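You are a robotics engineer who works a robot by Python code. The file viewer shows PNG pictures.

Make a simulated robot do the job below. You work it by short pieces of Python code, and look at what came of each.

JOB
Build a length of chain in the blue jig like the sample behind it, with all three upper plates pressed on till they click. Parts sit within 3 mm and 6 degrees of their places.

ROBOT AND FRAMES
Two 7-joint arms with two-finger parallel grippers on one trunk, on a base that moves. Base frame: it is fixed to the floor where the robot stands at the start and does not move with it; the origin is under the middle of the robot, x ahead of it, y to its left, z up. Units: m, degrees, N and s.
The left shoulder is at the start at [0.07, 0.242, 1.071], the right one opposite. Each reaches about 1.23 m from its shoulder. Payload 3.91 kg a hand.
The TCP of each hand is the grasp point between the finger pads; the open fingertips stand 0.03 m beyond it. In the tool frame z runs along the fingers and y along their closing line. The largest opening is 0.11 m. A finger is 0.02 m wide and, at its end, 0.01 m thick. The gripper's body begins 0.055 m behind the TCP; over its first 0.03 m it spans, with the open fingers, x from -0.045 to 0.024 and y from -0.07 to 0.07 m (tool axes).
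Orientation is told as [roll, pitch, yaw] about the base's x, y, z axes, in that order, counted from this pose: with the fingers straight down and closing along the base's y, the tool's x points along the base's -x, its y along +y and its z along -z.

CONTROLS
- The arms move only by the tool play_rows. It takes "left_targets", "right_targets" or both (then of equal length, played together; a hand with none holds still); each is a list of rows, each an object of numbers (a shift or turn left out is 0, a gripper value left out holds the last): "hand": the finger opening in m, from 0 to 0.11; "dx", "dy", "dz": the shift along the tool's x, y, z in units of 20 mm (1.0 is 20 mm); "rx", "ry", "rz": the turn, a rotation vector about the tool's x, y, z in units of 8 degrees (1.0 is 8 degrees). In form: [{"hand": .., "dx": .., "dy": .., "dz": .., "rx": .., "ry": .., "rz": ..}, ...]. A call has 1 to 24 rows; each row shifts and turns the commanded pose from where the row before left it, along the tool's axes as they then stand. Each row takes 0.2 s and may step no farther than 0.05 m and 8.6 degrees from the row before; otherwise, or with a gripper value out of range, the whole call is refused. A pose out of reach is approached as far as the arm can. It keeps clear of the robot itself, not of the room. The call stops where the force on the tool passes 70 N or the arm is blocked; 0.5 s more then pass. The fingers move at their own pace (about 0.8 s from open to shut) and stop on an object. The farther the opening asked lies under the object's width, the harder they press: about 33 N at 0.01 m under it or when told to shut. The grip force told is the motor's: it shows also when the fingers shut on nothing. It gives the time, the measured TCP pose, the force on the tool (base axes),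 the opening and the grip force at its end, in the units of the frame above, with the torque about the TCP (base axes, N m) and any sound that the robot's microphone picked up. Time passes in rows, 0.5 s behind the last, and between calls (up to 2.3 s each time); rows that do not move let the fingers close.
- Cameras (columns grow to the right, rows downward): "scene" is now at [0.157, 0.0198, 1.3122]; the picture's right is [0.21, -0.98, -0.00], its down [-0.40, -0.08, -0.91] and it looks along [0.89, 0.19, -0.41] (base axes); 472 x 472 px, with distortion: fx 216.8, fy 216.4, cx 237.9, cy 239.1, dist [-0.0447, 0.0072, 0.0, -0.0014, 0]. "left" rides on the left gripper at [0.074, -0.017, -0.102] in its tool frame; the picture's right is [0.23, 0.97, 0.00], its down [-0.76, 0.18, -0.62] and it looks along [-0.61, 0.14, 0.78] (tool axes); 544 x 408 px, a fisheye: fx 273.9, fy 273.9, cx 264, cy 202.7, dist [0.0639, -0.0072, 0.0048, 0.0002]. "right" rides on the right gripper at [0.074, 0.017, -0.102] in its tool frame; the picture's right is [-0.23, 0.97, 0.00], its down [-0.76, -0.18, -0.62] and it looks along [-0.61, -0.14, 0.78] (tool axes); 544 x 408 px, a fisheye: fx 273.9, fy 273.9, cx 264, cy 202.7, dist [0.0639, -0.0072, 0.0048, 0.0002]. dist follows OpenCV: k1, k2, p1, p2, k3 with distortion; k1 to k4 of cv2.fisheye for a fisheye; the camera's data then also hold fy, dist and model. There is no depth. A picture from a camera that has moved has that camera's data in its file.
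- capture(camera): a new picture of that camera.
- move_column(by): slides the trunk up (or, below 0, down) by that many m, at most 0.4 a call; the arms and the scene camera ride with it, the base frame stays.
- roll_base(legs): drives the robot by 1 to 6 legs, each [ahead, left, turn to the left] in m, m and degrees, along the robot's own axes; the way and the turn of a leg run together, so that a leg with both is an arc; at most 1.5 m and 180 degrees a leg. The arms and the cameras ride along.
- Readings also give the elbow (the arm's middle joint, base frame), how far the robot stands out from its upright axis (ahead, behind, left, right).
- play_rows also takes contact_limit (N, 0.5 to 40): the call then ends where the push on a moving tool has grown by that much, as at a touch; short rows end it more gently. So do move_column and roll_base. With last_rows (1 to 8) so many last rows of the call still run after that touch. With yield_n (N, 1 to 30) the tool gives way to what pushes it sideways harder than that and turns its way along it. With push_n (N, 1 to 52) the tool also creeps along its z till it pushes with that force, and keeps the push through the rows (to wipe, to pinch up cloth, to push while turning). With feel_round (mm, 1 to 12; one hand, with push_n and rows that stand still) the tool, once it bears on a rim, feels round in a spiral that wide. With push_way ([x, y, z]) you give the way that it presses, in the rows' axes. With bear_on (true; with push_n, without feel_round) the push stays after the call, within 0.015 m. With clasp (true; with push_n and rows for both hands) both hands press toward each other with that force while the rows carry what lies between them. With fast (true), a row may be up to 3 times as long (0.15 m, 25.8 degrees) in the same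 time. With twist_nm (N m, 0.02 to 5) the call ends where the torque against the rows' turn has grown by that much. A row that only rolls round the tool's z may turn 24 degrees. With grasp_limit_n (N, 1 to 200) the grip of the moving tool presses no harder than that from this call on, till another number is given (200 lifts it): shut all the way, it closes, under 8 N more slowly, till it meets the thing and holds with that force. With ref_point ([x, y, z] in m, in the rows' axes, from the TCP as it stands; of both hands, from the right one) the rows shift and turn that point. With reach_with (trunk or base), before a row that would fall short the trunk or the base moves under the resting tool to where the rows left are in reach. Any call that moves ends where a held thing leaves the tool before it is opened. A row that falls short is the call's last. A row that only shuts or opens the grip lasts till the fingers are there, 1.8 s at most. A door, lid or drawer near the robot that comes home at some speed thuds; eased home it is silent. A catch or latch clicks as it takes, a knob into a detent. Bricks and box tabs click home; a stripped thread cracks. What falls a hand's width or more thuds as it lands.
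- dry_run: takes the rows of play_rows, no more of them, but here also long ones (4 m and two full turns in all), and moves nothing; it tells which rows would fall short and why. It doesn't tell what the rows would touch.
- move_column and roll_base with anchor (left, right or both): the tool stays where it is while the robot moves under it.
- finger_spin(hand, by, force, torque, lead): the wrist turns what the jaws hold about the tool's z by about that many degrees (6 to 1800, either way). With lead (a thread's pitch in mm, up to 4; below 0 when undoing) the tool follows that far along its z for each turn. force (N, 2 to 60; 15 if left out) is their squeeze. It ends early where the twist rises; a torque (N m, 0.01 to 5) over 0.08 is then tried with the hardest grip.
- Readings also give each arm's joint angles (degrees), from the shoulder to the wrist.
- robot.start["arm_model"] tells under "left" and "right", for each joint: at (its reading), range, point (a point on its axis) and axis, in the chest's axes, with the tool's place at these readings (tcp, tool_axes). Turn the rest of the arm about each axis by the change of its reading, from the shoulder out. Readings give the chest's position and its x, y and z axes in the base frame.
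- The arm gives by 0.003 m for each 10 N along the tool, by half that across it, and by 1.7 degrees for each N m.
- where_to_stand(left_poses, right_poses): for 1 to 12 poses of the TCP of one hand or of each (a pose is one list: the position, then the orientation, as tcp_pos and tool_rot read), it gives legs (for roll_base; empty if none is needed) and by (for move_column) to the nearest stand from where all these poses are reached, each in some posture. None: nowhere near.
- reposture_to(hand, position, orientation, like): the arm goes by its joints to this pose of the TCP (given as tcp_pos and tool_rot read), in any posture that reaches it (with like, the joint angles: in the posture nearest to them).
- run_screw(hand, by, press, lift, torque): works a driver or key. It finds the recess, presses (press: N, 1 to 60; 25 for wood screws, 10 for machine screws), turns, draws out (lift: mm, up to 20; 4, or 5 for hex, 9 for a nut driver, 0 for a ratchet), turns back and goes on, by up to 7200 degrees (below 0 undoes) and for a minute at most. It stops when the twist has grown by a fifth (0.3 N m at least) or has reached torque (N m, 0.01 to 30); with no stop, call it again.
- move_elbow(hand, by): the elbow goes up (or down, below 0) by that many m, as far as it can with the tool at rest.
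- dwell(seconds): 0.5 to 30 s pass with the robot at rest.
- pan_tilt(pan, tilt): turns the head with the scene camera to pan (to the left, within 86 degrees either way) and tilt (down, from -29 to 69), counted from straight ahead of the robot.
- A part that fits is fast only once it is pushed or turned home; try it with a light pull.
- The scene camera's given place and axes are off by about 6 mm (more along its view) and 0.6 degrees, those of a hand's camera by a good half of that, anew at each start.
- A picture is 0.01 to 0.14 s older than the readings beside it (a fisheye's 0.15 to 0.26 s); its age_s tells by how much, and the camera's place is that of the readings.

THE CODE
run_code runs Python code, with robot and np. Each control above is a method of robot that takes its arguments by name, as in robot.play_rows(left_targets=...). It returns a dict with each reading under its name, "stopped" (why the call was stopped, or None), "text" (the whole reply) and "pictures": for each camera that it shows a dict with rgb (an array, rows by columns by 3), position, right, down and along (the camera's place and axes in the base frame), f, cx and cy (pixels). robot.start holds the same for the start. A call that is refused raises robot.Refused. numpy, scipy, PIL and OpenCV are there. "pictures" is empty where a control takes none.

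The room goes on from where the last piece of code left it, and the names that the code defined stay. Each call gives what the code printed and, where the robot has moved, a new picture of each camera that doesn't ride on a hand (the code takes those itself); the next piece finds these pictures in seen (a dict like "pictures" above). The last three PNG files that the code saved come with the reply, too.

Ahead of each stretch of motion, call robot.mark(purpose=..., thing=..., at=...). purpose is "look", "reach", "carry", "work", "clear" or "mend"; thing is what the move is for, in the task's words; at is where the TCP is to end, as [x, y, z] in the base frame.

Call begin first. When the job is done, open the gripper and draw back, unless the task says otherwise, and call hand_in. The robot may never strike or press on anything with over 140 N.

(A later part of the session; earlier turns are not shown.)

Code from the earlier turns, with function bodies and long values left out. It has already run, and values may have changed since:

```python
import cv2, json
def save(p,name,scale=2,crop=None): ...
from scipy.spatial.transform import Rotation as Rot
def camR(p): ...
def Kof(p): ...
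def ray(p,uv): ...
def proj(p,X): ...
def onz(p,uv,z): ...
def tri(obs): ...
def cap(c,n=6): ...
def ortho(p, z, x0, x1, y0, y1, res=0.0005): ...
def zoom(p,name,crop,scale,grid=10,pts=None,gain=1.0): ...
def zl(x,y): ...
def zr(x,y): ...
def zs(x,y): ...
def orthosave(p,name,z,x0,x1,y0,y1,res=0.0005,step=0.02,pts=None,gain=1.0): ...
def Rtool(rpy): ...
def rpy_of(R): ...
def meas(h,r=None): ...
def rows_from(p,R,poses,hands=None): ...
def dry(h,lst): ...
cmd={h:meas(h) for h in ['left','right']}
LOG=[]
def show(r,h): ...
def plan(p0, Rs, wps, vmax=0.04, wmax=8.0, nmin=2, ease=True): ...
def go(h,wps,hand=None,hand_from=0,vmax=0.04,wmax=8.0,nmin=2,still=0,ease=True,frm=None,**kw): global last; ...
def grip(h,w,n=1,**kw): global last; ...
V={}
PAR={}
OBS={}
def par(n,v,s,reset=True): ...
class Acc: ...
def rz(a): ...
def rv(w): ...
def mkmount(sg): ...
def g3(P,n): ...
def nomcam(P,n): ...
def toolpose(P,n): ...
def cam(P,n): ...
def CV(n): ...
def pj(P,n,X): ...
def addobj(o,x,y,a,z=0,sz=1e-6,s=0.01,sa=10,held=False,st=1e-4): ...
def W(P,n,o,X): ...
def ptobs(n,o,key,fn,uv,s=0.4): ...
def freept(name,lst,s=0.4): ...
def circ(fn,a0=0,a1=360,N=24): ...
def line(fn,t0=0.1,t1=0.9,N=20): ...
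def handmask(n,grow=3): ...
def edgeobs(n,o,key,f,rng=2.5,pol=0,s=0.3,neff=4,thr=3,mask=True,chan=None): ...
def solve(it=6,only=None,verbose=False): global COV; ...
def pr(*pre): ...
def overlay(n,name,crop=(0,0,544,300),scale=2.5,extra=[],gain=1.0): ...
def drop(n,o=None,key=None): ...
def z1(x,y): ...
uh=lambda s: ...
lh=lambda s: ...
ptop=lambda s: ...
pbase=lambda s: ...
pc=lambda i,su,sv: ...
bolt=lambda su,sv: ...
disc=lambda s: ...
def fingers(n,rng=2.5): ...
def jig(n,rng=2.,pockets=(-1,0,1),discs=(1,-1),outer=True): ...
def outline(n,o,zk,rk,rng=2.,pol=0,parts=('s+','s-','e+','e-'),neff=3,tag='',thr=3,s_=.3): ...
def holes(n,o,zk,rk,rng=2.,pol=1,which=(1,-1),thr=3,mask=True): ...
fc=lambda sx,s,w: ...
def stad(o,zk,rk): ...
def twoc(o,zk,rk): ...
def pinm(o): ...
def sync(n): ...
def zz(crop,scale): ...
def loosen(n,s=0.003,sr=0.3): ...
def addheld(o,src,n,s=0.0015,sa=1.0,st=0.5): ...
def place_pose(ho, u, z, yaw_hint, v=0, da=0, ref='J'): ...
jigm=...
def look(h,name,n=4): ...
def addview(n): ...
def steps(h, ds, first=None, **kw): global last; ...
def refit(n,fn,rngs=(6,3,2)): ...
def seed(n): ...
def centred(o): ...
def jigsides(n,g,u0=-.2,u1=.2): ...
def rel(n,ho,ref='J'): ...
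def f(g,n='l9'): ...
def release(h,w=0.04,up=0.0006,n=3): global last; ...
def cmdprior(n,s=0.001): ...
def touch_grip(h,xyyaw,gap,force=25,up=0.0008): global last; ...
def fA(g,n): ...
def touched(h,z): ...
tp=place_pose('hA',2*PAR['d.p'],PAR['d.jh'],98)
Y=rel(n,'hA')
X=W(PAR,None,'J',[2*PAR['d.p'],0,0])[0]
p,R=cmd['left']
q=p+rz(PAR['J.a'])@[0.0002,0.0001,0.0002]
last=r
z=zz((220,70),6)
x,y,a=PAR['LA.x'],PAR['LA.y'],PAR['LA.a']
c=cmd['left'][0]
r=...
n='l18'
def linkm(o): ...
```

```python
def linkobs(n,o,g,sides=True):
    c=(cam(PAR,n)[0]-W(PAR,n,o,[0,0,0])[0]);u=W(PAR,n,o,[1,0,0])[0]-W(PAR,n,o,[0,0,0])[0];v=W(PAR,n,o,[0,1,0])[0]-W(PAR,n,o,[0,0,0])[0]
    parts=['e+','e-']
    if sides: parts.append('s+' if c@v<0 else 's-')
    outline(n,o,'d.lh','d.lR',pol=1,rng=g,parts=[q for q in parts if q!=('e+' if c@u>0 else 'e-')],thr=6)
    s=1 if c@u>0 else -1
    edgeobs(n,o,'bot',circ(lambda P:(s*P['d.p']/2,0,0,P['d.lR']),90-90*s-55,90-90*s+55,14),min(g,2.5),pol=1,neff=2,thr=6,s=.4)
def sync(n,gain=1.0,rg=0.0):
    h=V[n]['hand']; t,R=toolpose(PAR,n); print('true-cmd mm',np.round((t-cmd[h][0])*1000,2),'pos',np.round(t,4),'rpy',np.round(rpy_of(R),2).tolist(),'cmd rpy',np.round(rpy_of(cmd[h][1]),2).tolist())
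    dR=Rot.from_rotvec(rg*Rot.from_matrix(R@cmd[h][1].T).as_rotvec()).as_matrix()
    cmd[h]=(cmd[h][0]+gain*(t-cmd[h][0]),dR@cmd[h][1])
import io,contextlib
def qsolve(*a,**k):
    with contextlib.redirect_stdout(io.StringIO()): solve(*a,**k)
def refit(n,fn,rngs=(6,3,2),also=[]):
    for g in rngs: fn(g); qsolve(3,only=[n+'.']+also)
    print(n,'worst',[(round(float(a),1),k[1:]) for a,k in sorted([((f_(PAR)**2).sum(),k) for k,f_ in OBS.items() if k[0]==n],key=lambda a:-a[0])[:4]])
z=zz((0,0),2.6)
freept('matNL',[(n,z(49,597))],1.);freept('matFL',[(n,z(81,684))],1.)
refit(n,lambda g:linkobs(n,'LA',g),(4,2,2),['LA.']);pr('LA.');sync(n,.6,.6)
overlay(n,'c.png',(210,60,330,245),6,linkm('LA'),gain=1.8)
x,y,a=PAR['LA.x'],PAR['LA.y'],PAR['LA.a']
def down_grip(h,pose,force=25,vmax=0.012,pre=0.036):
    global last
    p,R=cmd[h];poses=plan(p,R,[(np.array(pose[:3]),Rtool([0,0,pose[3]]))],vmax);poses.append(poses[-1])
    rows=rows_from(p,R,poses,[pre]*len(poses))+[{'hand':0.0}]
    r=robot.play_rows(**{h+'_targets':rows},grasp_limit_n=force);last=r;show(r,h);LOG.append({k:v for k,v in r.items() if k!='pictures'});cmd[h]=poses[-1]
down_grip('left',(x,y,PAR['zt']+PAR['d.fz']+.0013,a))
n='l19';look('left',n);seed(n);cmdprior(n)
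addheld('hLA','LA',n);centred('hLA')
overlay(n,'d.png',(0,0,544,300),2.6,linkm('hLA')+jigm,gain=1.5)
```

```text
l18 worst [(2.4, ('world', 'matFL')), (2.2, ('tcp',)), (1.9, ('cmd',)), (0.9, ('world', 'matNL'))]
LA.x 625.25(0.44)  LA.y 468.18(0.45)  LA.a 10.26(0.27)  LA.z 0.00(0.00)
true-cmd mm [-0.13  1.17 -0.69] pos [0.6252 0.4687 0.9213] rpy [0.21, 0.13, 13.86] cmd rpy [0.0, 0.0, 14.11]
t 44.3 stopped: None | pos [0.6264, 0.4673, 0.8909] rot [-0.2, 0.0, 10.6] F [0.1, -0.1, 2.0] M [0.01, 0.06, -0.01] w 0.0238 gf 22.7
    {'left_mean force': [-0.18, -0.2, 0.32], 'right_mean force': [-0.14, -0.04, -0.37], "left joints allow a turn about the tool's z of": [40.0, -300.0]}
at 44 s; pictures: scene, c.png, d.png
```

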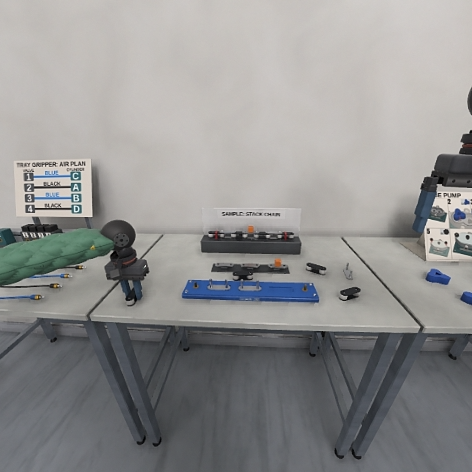

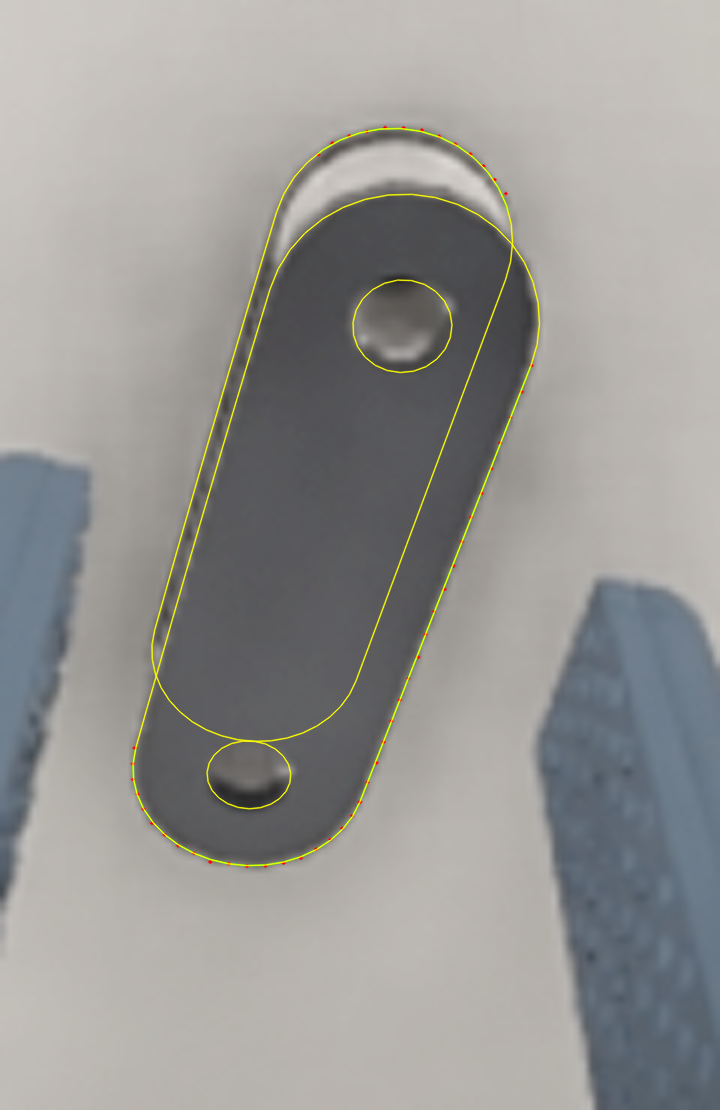

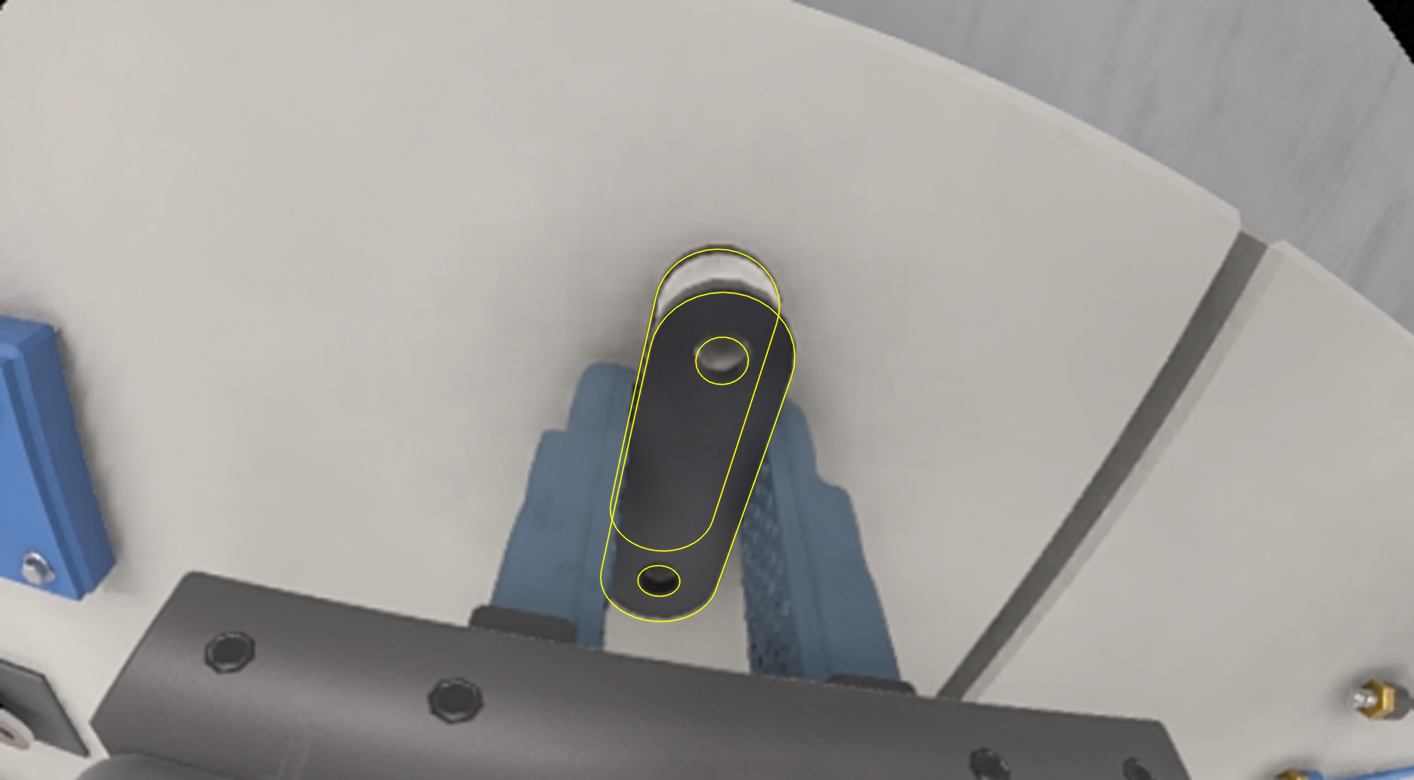

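```python
def heldlink(n,o,g):
    c=(cam(PAR,n)[0]-W(PAR,n,o,[0,0,0])[0]);u=W(PAR,n,o,[1,0,0])[0]-W(PAR,n,o,[0,0,0])[0];v=W(PAR,n,o,[0,1,0])[0]-W(PAR,n,o,[0,0,0])[0]
    s=1 if c@u>0 else -1; a0=90-90*s; sv=1 if c@v<0 else -1   # sv: side away from the camera
    edgeobs(n,o,'bot',circ(lambda P:(s*P['d.p']/2,0,0,P['d.lR']),a0-55,a0+55,14),g,pol=1,neff=3,thr=6,s=.4,mask=False)
    d=sv*s
    b=sorted([a0+180+d*25,a0+180-d*85])
    edgeobs(n,o,'far',circ(lambda P:(-s*P['d.p']/2,0,P['d.lh'],P['d.lR']),b[0],b[1],16),g,pol=1,neff=4,thr=6,mask=False)
    b=sorted([a0+d*55,a0+d*90])
    edgeobs(n,o,'near',circ(lambda P:(s*P['d.p']/2,0,P['d.lh'],P['d.lR']),b[0],b[1],8),g,pol=1,neff=2,thr=6,mask=False)
freept('matNL',[(n,z(47,676))],1.);freept('matFL',[(n,z(82,757))],1.)
refit(n,lambda g:heldlink(n,'hLA',g),(3,2,2),['hLA.']);pr('hLA.');sync(n,.6,.4)
par('d.eh',.042,.01)
etop=lambda s:(lambda P:[s*3.5*P['d.p'],0,P['d.eh']])
ptobs('l4','J','e+',etop(1),z(401,544),1);ptobs('l0','J','e-',etop(-1),zl(148,256),1);qsolve(3,only=['d.eh']);pr('d.eh','d.ph')
overlay(n,'c.png',(210,70,330,255),6,linkm('hLA'),gain=1.8)
def pinxy(o,s): return W(PAR,None,o,[s*PAR['d.p']/2,0,0])[0] if o!='J' else W(PAR,None,'J',[s*3.5*PAR['d.p'],0,0])[0]
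def over_pins(ho,A,B,z,hint=98):
    # A: right pin, B: left pin; z over the table
    A=pinxy(*A);B=pinxy(*B);X=(A+B)/2;X[2]=PAR['zt']+z;a=np.degrees(np.arctan2(B[1]-A[1],B[0]-A[0]))
    y=a-PAR[ho+'.a'];y+=180*np.round((hint-y)/180)
    print('pin spacing %.2f angle %.2f'%(1000*np.linalg.norm((A-B)[:2]),a))
    return np.r_[X-rz(y)@g3(PAR,ho+'.'),y]
ptz=PAR['P0.z']+PAR['d.ph']
tp=over_pins('hLA',('P1',1),('J',1),ptz+.005);print(tp)
robot.mark(purpose='carry',thing='first roller link, onto the left end pin and the left lower plate',at=[float(tp[0]),float(tp[1]),0.910])
c=cmd['left'][0]
r=go('left',[(c[0]+.002,c[1]-.004,0.925,13),(c[0]+.02,c[1]-.05,0.962,33),(tp[0]-.004,tp[1]+.012,0.965,93),(tp[0],tp[1],tp[2],tp[3])],vmax=0.03,still=2)
n='l20';look('left',n);seed(n)
def fU(g,n):
    for o in UP: holes(n,o,'d.uh','d.uhr',rng=g);outline(n,o,'d.uh','d.R',pol=-1,rng=g)
UP=['U1','U2']
overlay(n,'d.png',(0,0,544,300),2.6,linkm('hLA')+jigm+pinm('P1')+stad('U1','d.uh','d.R'),gain=1.3)
```

```text
l19 worst [(6.3, ('world', 'matFL')), (5.3, ('world', 'matNL')), (1.4, ('hLA', 'near')), (1.1, ('tcp',))]
hLA.x -0.75(0.21)  hLA.y -0.06(0.13)  hLA.a 0.07(0.18)  hLA.z -31.15(0.30)  hLA.tu 0.14(0.37)  hLA.tv -0.07(0.41)
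true-cmd mm [ 0.08 -0.44  0.2 ] pos [0.6253 0.4677 0.8909] rpy [-0.15, -0.02, 10.61] cmd rpy [0.0, 0.0, 10.26]
d.eh 38.86(1.01)
d.ph 35.56(0.00)
pin spacing 50.99 angle 98.81
[ 0.70471195  0.26137236  0.94768775 98.7399734 ]
t 48.5 stopped: None | pos [0.7063, 0.2607, 0.9478] rot [-0.3, -0.1, 98.5] F [0.0, 0.2, -0.7] M [-0.05, -0.01, 0.01] w 0.0238 gf 23.1
    {'left_mean force': [0.26, -0.02, -1.24], 'right_mean force': [0.22, 0.19, -0.29], "left joints allow a turn about the tool's z of": [140.0, -190.0]}
    rows 16 aim [0.7047 0.2614 0.9477] [ 0.    0.   98.74]
at 49 s; pictures: scene, c.png, d.png
```

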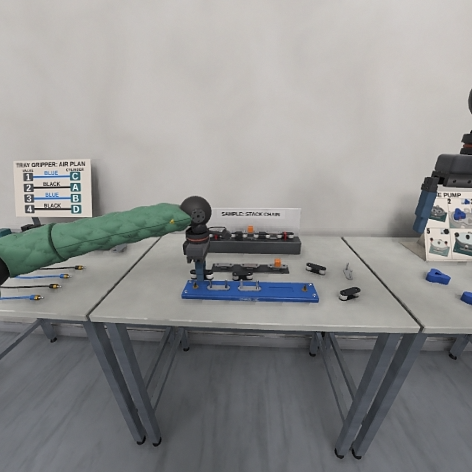

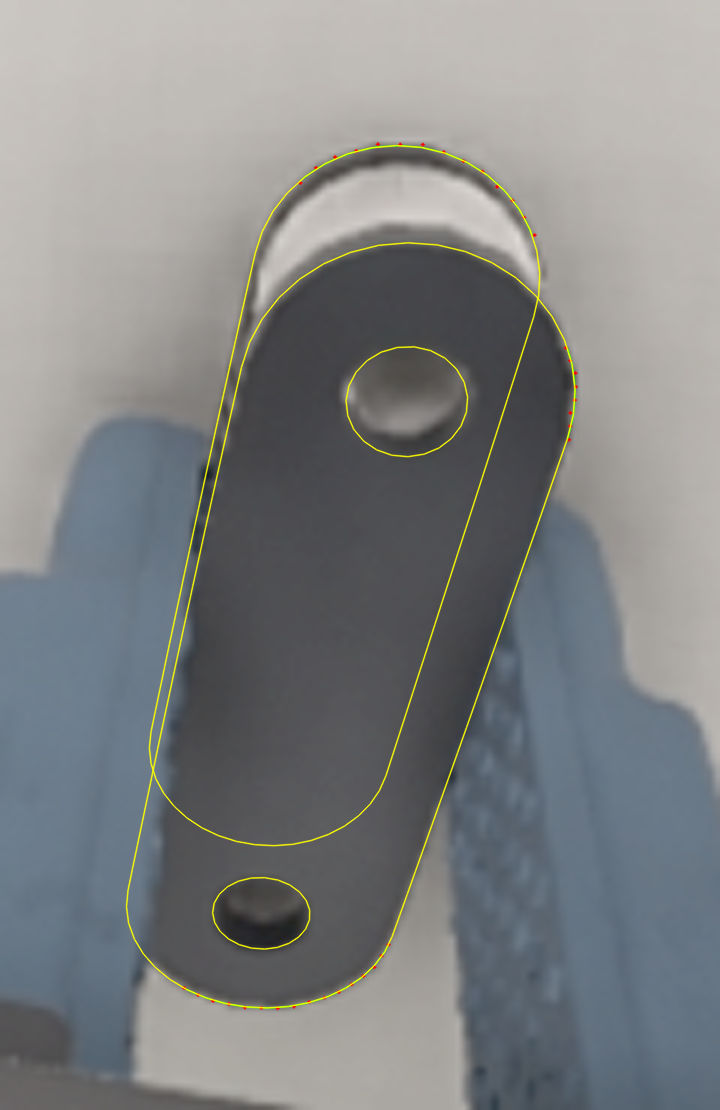

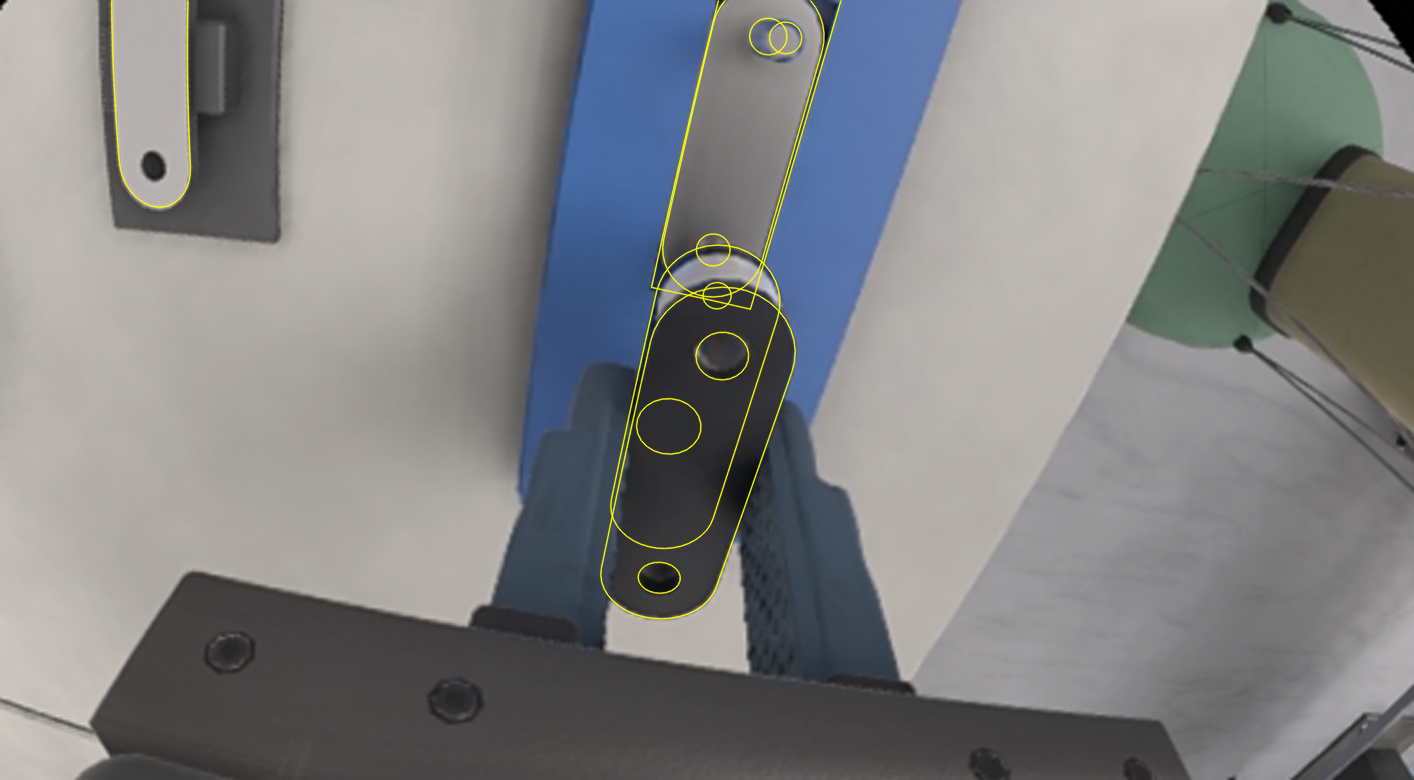

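```python
def f20(g,n):
    fU(g,n);jigsides(n,g,.04,.2);drop(n,'J','side-1')
    edgeobs(n,'J','p1v+',line(lambda P:(pc(1,1,1)(P),pc(1,-1,1)(P)),.35,.95),min(g,2),pol=1,neff=3,s=.4)
    holes(n,'P1','d.ph','d.ptr',pol=-1,which=(-1,),rng=min(g,2),thr=8)
refit(n,lambda g:f20(g,n),(3,2,2));sync(n,0,0);rel(n,'hLA')
for o,s in(('P1',1),('J',1)): print((pinxy(o,s)-W(PAR,n,'J',[0,0,0])[0])@rz(PAR['J.a'])*1000)
overlay(n,'d.png',(20,0,400,250),3.6,linkm('hLA')+pinm('P1'),gain=1.3)
```

```text
l20 worst [(4.5, ('tcp',)), (2.3, ('P1', 'H-1')), (1.2, ('J', 'p1v+')), (0.9, ('J', 'side1'))]
true-cmd mm [-0.11 -0.79 -0.11] pos [0.7046 0.2606 0.9476] rpy [-0.38, 0.0, 98.36] cmd rpy [0.0, 0.0, 98.74]
hLA in J mm [[151.39, -0.05, 56.71], [176.77, -0.14, 56.74], [126.01, 0.04, 56.68]]
[126.65860156  -0.15765066  16.24282802]
[1.77650309e+02 1.55835710e-14 0.00000000e+00]
at 49 s; pictures: d.png
```

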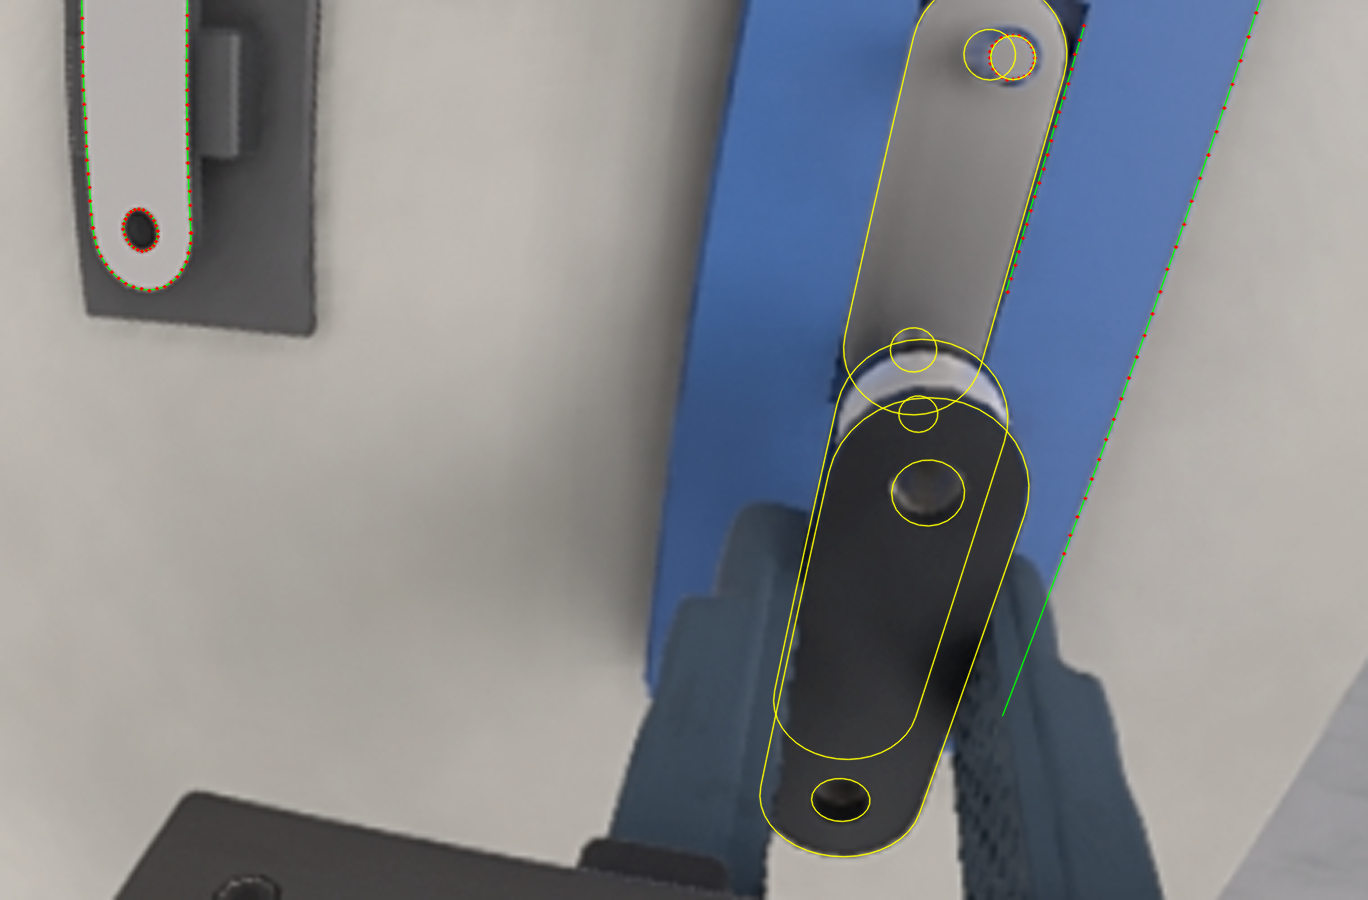

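```python
sync(n,.6,.5)
r=steps('left',[.002]*4+[.003]*8+[.002]*2+[.001]*5,first=(tp[0],tp[1],tp[3]),contact_limit=6)
n='l21';look('left',n)
def seed2(n):
    d=(V[n]['tcp']-toolpose(PAR,n)[0])/2; d[:2]=(V[n]['cmd'][0]-toolpose(PAR,n)[0])[:2]
    for a,e in zip('xyz',d): PAR[n+'.t'+a]+=e
seed2(n);refit(n,lambda g:f20(g,n),(6,3,2));sync(n);rel(n,'hLA')
overlay(n,'d.png',(0,0,400,250),3.4,linkm('hLA')+pinm('P1'),gain=1.3)
```

```text
true-cmd mm [-0.11 -0.79 -0.11] pos [0.7046 0.2606 0.9476] rpy [-0.38, 0.0, 98.36] cmd rpy [0.0, 0.0, 98.74]
t 52.9 stopped: stopped in row 19 (left hand): the force on the tool changed by as much as was asked; the commanded pose now lies on the row's line, as far along as the tool got | pos [0.706, 0.2614, 0.9117] rot [0.2, -0.1, 98.9] F [0.1, 0.6, -1.3] M [0.05, -0.02, 0.01] w 0.0238 gf 22.6
    {"left joints allow a turn about the tool's z of": [140.0, -190.0], 'stopped in row 19 (left hand)': "the force on the tool changed by as much as was asked; the commanded pose now lies on the row's line, as far along as the tool got"}
   aim [0.7047 0.2614 0.9066]
l21 worst [(18.5, ('P1', 'H-1')), (5.5, ('J', 'side1')), (3.1, ('tcp',)), (3.0, ('J', 'p1v+'))]
true-cmd mm [ 0.8   0.28 -0.96] pos [0.7055 0.2616 0.9107] rpy [0.34, -0.08, 99.01] cmd rpy [0.0, 0.0, 98.74]
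hLA in J mm [[152.35, -0.73, 19.87], [177.73, -0.53, 19.93], [126.97, -0.93, 19.8]]
at 53 s; pictures: scene, d.png
```

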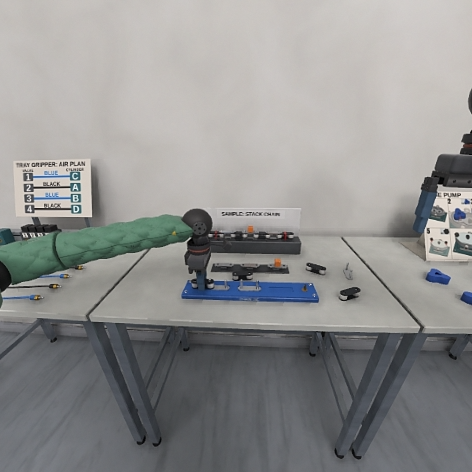

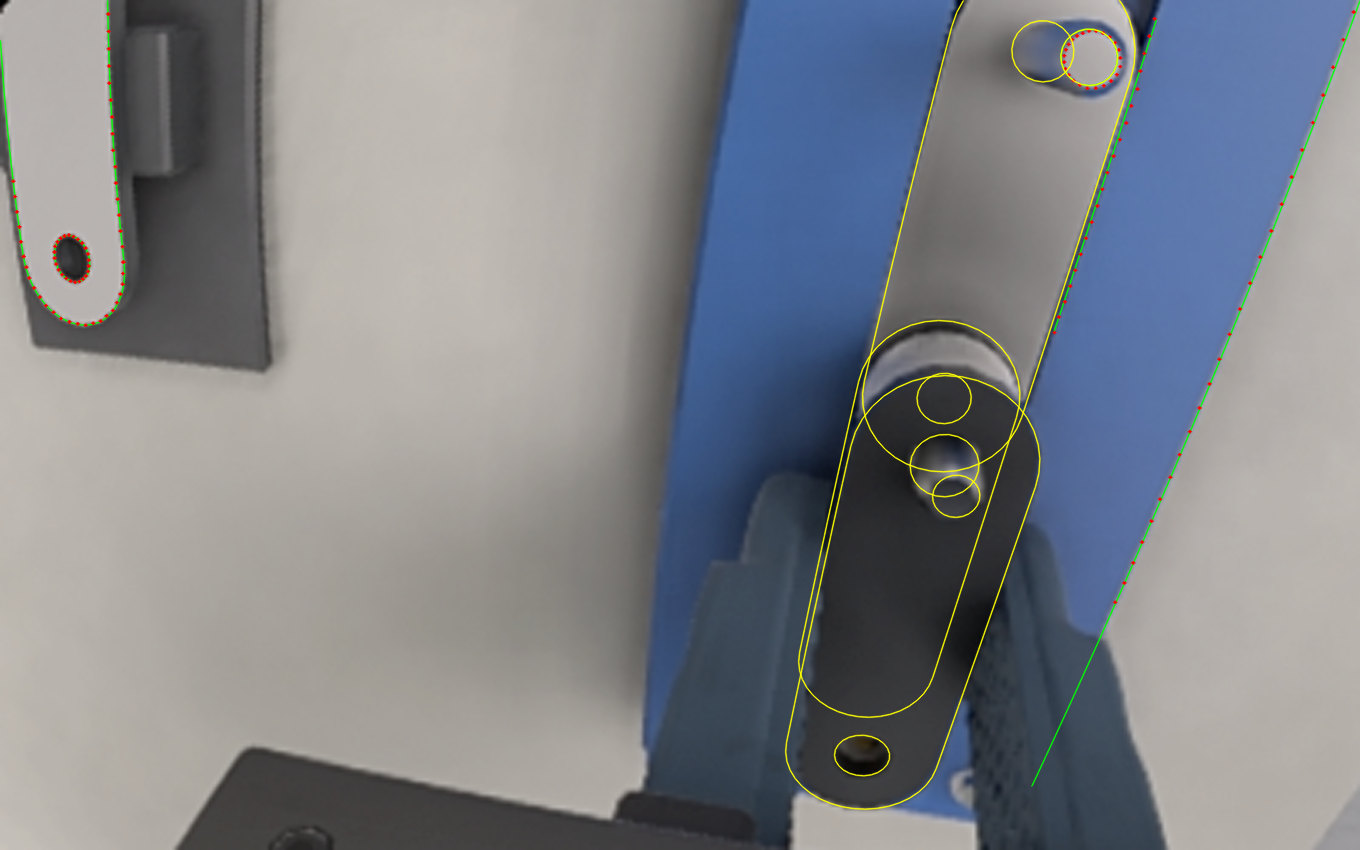

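```python
drop('l21','P1');drop('l19','world')
robot.mark(purpose='clear',thing='first roller link',at=list(map(float,cmd['left'][0]+[0,0,.045])))
release('left',w=.038,n=2,up=0)
x,y,a=PAR['LB.x'],PAR['LB.y'],PAR['LB.a']
robot.mark(purpose='reach',thing='second roller link',at=[x,y,0.891])
c=cmd['left'][0]
r=go('left',[(c[0],c[1],0.942,98.7),(c[0]+.015,c[1]-.015,0.96,99.7),(x-.008,y+.01,0.95,a-1),(x,y,0.921,a)],vmax=0.03,still=1)
n='l22';look('left',n);seed(n)
def f22(g,n): fU(g,n);linkobs(n,'LB',g)
refit(n,lambda g:f22(g,n),(4,2,2));sync(n,.5,0)
overlay(n,'d.png',(0,0,544,300),2.6,linkm('LB')+jigm+pinm('P1')+pinm('P0')+stad('U3','d.uh','d.R'),gain=1.3)
```

```text
t 53.6 stopped: None | pos [0.706, 0.2611, 0.9113] rot [0.3, -0.1, 98.9] F [0.6, 0.6, 0.0] M [-0.02, -0.01, 0.01] w 0.0377 gf 0.2
    {'left_mean force': [-0.29, -0.18, -0.19], 'right_mean force': [-0.1, 0.03, 0.06], "left joints allow a turn about the tool's z of": [140.0, -190.0]}
t 55.8 stopped: None | pos [0.8069, 0.1493, 0.9202] rot [0.3, -0.1, 106.0] F [0.9, -0.3, -0.9] M [0.02, 0.02, 0.01] w 0.0377 gf 0.0
    {"left joints allow a turn about the tool's z of": [150.0, -180.0]}
    rows 10 aim [0.8055 0.1481 0.921 ] [  0.     0.   106.01]
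l22 worst [(14.1, ('tcp',)), (3.0, ('LB', 'bot')), (2.7, ('U2', 's+')), (2.2, ('LB', 'e+'))]
true-cmd mm [-0.08  1.51  3.37] pos [0.8055 0.1496 0.9244] rpy [0.33, -0.16, 105.94] cmd rpy [0.0, 0.0, 106.01]
at 56 s; pictures: scene, d.png
```

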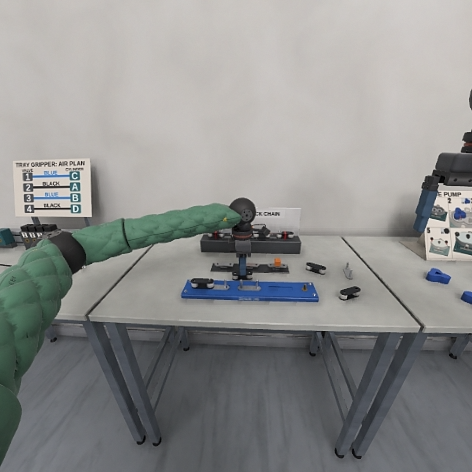

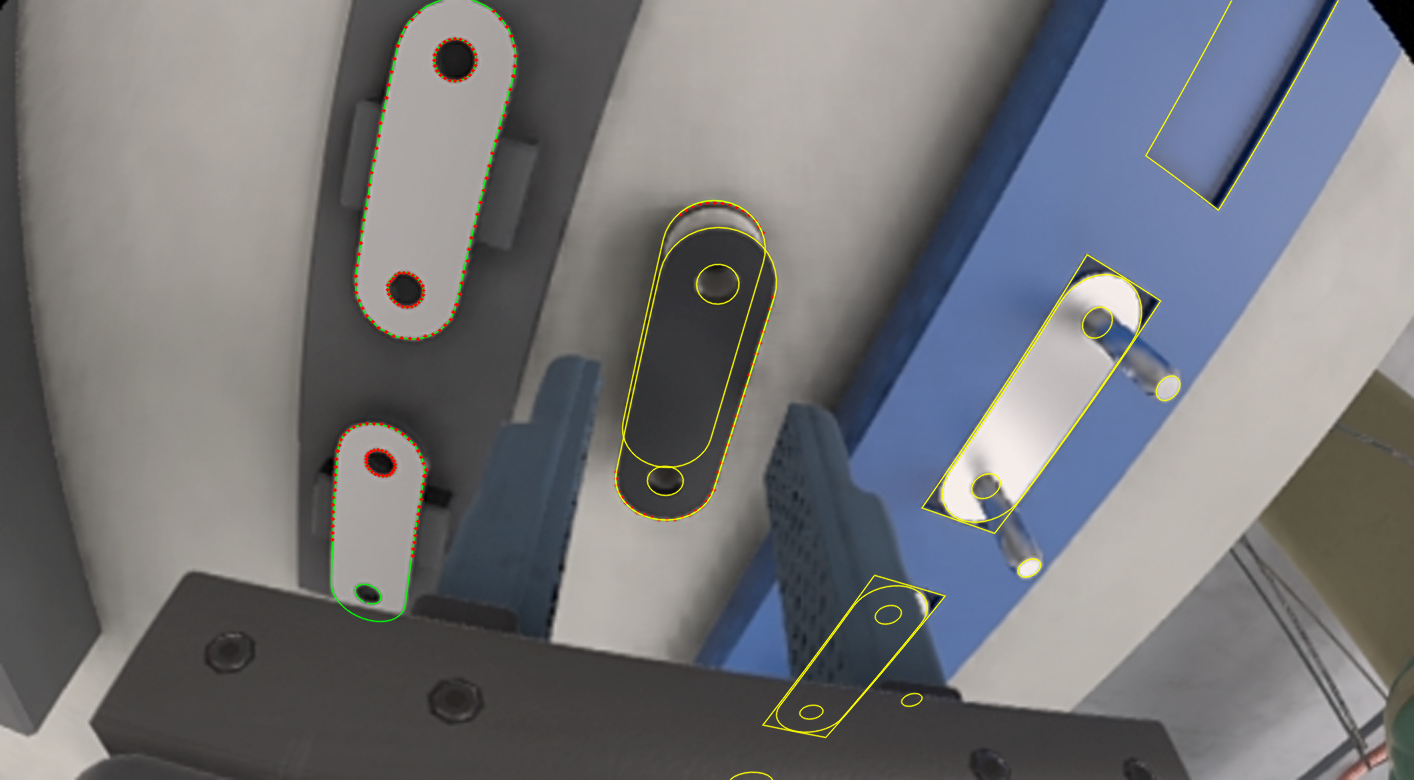

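```python
old=V[n];cmd['left']=old['cmd'];q=cap('left',2);print(old['position'],q['position'],cv2.phaseCorrelate(old['rgb'][:250,300:,1].astype(float),q['rgb'][:250,300:,1].astype(float)))
loosen(n)
jig(n,2,pockets=(-1,),discs=());holes(n,'P0','d.ph','d.ptr',pol=-1,thr=8)
down_grip('left',(x,y-.0005,PAR['zt']+PAR['d.fz']+.0012,a))
n='l23';look('left',n);seed(n)
refit(n,lambda g:(fU(g,n),holes(n,'P0','d.ph','d.ptr',pol=-1,thr=8,rng=min(g,3))),(5,2,2));sync(n,.6)
addheld('hLB','LB',n);centred('hLB')
refit(n,lambda g:heldlink(n,'hLB',g),(3,2,2),['hLB.']);solve(3);pr('hLB.','d.','P0.','P1.')
overlay(n,'d.png',(0,0,544,300),2.6,linkm('hLB')+jigm+pinm('P0'),gain=1.3)
```

```text
[0.8432 0.0831 1.0223] [0.8432 0.0831 1.0223] ((0.005397890117549764, -0.00031965204441064543), 0.9907767194341092)
t 57.7 stopped: None | pos [0.8072, 0.1484, 0.891] rot [0.1, 0.0, 105.9] F [0.6, 0.0, 1.1] M [-0.05, -0.01, -0.03] w 0.0237 gf 22.1
    {'left_mean force': [0.08, -0.07, 0.44], 'right_mean force': [0.08, -0.06, 0.07], "left joints allow a turn about the tool's z of": [150.0, -180.0]}
l23 worst [(3.3, ('tcp',)), (2.8, ('U2', 'e-')), (2.4, ('P0', 'H-1')), (1.6, ('U2', 'H1'))]
true-cmd mm [0.23 0.21 0.16] pos [0.8058 0.1478 0.8907] rpy [0.02, 0.13, 105.93] cmd rpy [0.0, 0.0, 106.01]
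l23 worst [(3.3, ('tcp',)), (2.7, ('U2', 'e-')), (2.5, ('P0', 'H-1')), (1.6, ('U2', 'H1'))]
cost 511.2 groups 443 worst [(7.3, ('l5', 'tcp')), (6.9, ('l0', 'LB', 'h+')), (6.8, ('l10', 'P0', 'H-1')), (5.6, ('l0', 'J', 'p-1v+')), (5.5, ('l9', 'tcp')), (5.4, ('l13', 'tcp'))]
hLB.x 1.20(0.21)  hLB.y -0.10(0.13)  hLB.a -0.02(0.19)  hLB.z -31.16(0.95)  hLB.tu 0.22(0.37)  hLB.tv 0.12(0.36)
d.p 50.74(0.07)  d.R 12.02(0.02)  d.t 3.70(0.35)  d.pr 4.00(1.00)  d.ph 35.53(0.33)  d.ptr 2.80(0.02)  d.lh 23.55(0.34)  d.lhr 4.34(0.05)  d.lR 12.01(0.06)  d.uh 17.56(0.32)  d.uhr 4.15(0.01)  d.jh 19.42(0.33)  d.pl 37.93(0.07)  d.pw 12.56(0.05)  d.pd 3.00(2.00)  d.jl 210.00(10.00)  d.jw 38.01(0.10)  d.bu 200.00(10.00)  d.bv 27.00(5.00)  d.dr 8.84(0.10)  d.fx 9.72(0.09)  d.fy 0.79(0.10)  d.fz 29.62(0.88)  d.dh 0.50(0.19)  d.zero -0.00(0.00)  d.eh 38.79(1.07)
P0.x 727.90(0.24)  P0.y 110.08(0.26)  P0.a 98.84(0.14)  P0.z 16.52(0.30)
P1.x 712.88(0.22)  P1.y 210.33(0.24)  P1.a 99.03(0.22)  P1.z 16.50(0.31)
at 58 s; pictures: scene, d.png
```

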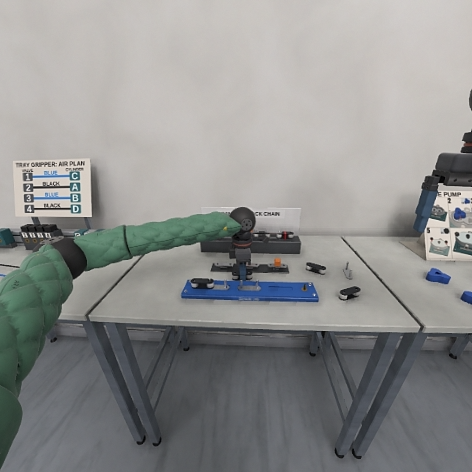

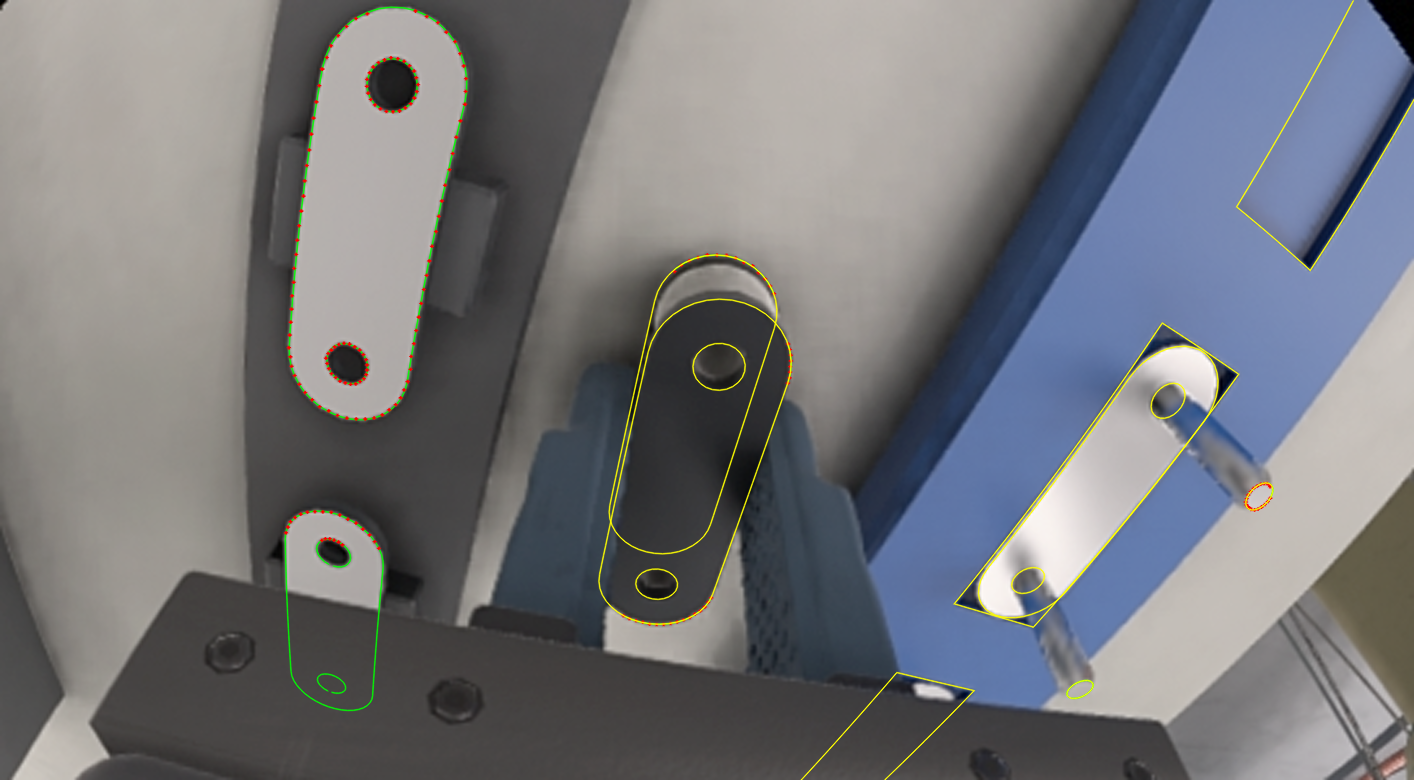

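```python
ptz=PAR['P0.z']+PAR['d.ph']
tp=over_pins('hLB',('P0',1),('P1',-1),ptz+.005);print(tp)
robot.mark(purpose='carry',thing='second roller link, onto the pins of the left and middle lower plates',at=[float(tp[0]),float(tp[1]),0.910])
c=cmd['left'][0]
r=go('left',[(c[0],c[1],0.93,106),(c[0]-.02,c[1]+.003,0.961,104),(tp[0]+.012,tp[1]-.002,0.962,99.5),(tp[0],tp[1],tp[2],tp[3])],vmax=0.025,still=2)
n='l24';look('left',n);seed(n)
def f24(g,n):
    fU(g,n);jigsides(n,g,-.06,.1);drop(n,'J','side-1')
    edgeobs(n,'J','p0v+',line(lambda P:(pc(0,1,1)(P),pc(0,-1,1)(P)),.35,.95),min(g,2),pol=1,neff=3,s=.4)
refit(n,lambda g:(f24(g,n),holes(n,'P0','d.ph','d.ptr',pol=-1,which=(-1,),rng=min(g,2),thr=8)),(4,2,2));sync(n,0,0);rel(n,'hLB')
def pinsJ(*l):
    for o,s in l: print(o,s,np.round((pinxy(o,s)-W(PAR,None,'J',[0,0,0])[0])@rz(PAR['J.a'])*1000,2)[:2])
pinsJ(('P1',-1),('P0',1))
overlay(n,'d.png',(20,0,400,250),3.6,linkm('hLB')+pinm('P0'),gain=1.3)
```

```text
pin spacing 50.63 angle 98.10
[ 0.72050375  0.15900933  0.94803701 98.12014065]
t 59.9 stopped: None | pos [0.7202, 0.1581, 0.9496] rot [0.4, -0.1, 98.2] F [0.1, 0.4, -0.3] M [-0.02, 0.03, 0.01] w 0.0237 gf 22.5
    {'left_mean force': [-0.62, -0.24, -1.02], 'right_mean force': [0.02, 0.07, 0.32], "left joints allow a turn about the tool's z of": [150.0, -190.0]}
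    rows 10 aim [0.7205 0.159  0.948 ] [ 0.    0.   98.12]
l24 worst [(8.1, ('J', 'side1')), (6.9, ('P0', 'H-1')), (2.8, ('tcp',)), (1.6, ('U1', 'H1'))]
true-cmd mm [-0.89 -0.35  0.08] pos [0.7196 0.1587 0.9481] rpy [0.3, -0.05, 98.21] cmd rpy [0.0, 0.0, 98.12]
hLB in J mm [[50.24, 0.75, 57.13], [75.61, 0.55, 57.1], [24.87, 0.95, 57.16]]
P1 -1 [75.74 -0.6 ]
P0 1 [25.12 -0.11]
at 60 s; pictures: scene, d.png
```

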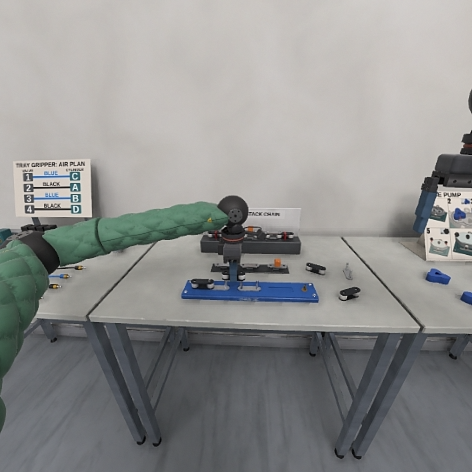

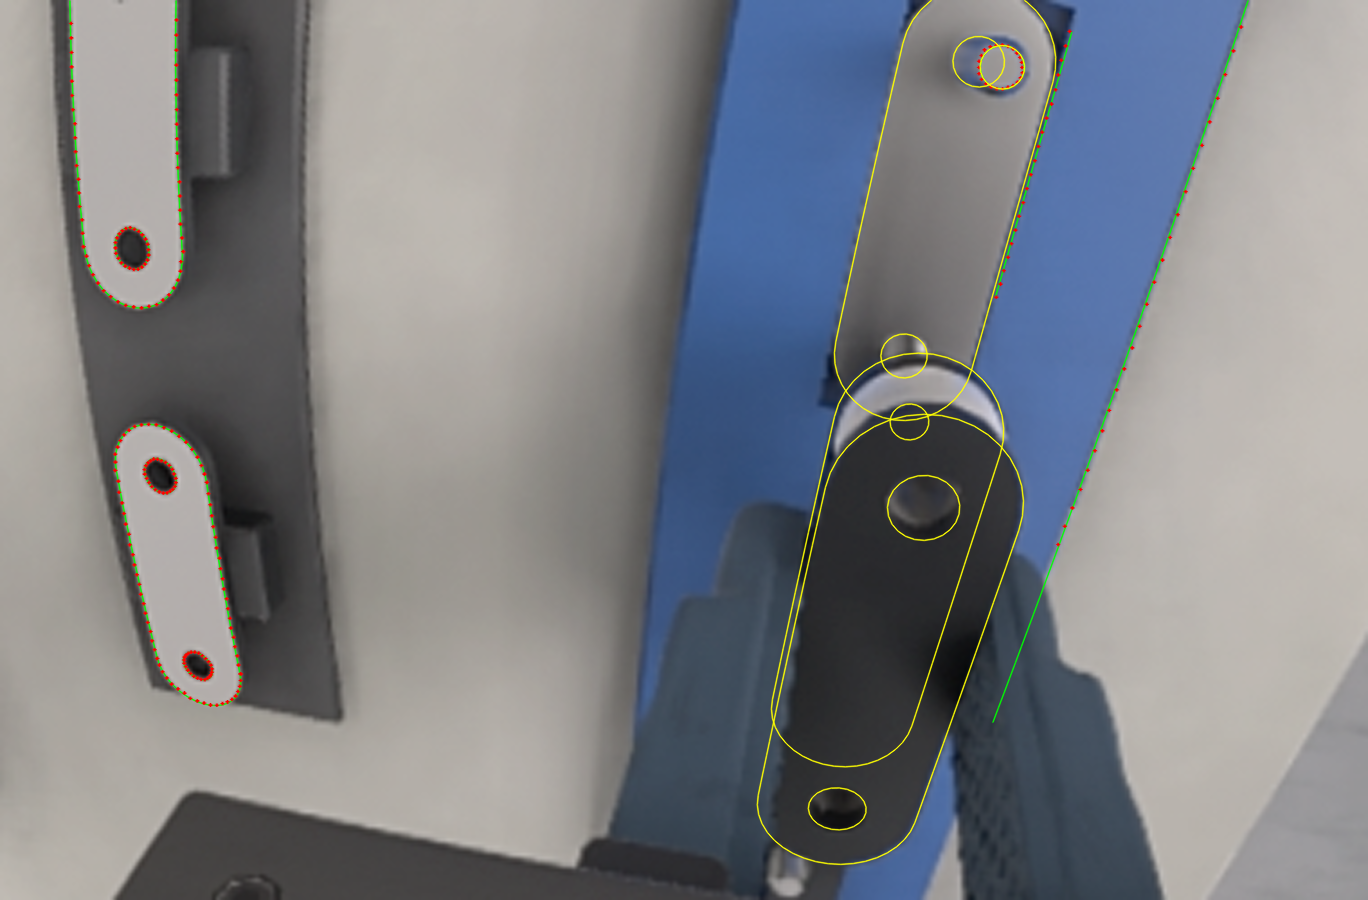

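```python
sync(n,.65,0)
r=steps('left',[.0015]*2+[.002]*3+[.003]*7+[.002]*3+[.001]*5,first=(tp[0],tp[1],tp[3]+.15),contact_limit=6)
n='l25';look('left',n)
seed2(n);refit(n,lambda g:f24(g,n),(6,3,2));sync(n);rel(n,'hLB')
overlay(n,'d.png',(0,0,400,270),3.4,linkm('hLB')+pinm('P0')+pinm('P1'),gain=1.3)
```

```text
true-cmd mm [-0.89 -0.35  0.08] pos [0.7196 0.1587 0.9481] rpy [0.3, -0.05, 98.21] cmd rpy [0.0, 0.0, 98.12]
t 64.5 stopped: stopped in row 20 (left hand): the force on the tool changed by as much as was asked; the commanded pose now lies on the row's line, as far along as the tool got | pos [0.7206, 0.1589, 0.9129] rot [0.4, -0.1, 98.2] F [0.0, -0.7, -1.1] M [0.0, -0.02, 0.01] w 0.0237 gf 22.0
    {"left joints allow a turn about the tool's z of": [150.0, -180.0], 'stopped in row 20 (left hand)': "the force on the tool changed by as much as was asked; the commanded pose now lies on the row's line, as far along as the tool got"}
   aim [0.7205 0.159  0.9071]
l25 worst [(3.1, ('J', 'p0v+')), (2.3, ('tcp',)), (2.1, ('U1', 'H-1')), (1.2, ('U2', 's+'))]
true-cmd mm [-0.11 -0.18 -1.75] pos [0.7204 0.1588 0.9112] rpy [0.38, -0.06, 98.2] cmd rpy [0.0, 0.0, 98.27]
hLB in J mm [[50.31, -0.0, 20.16], [75.68, -0.21, 20.14], [24.94, 0.2, 20.19]]
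at 64 s; pictures: scene, d.png
```

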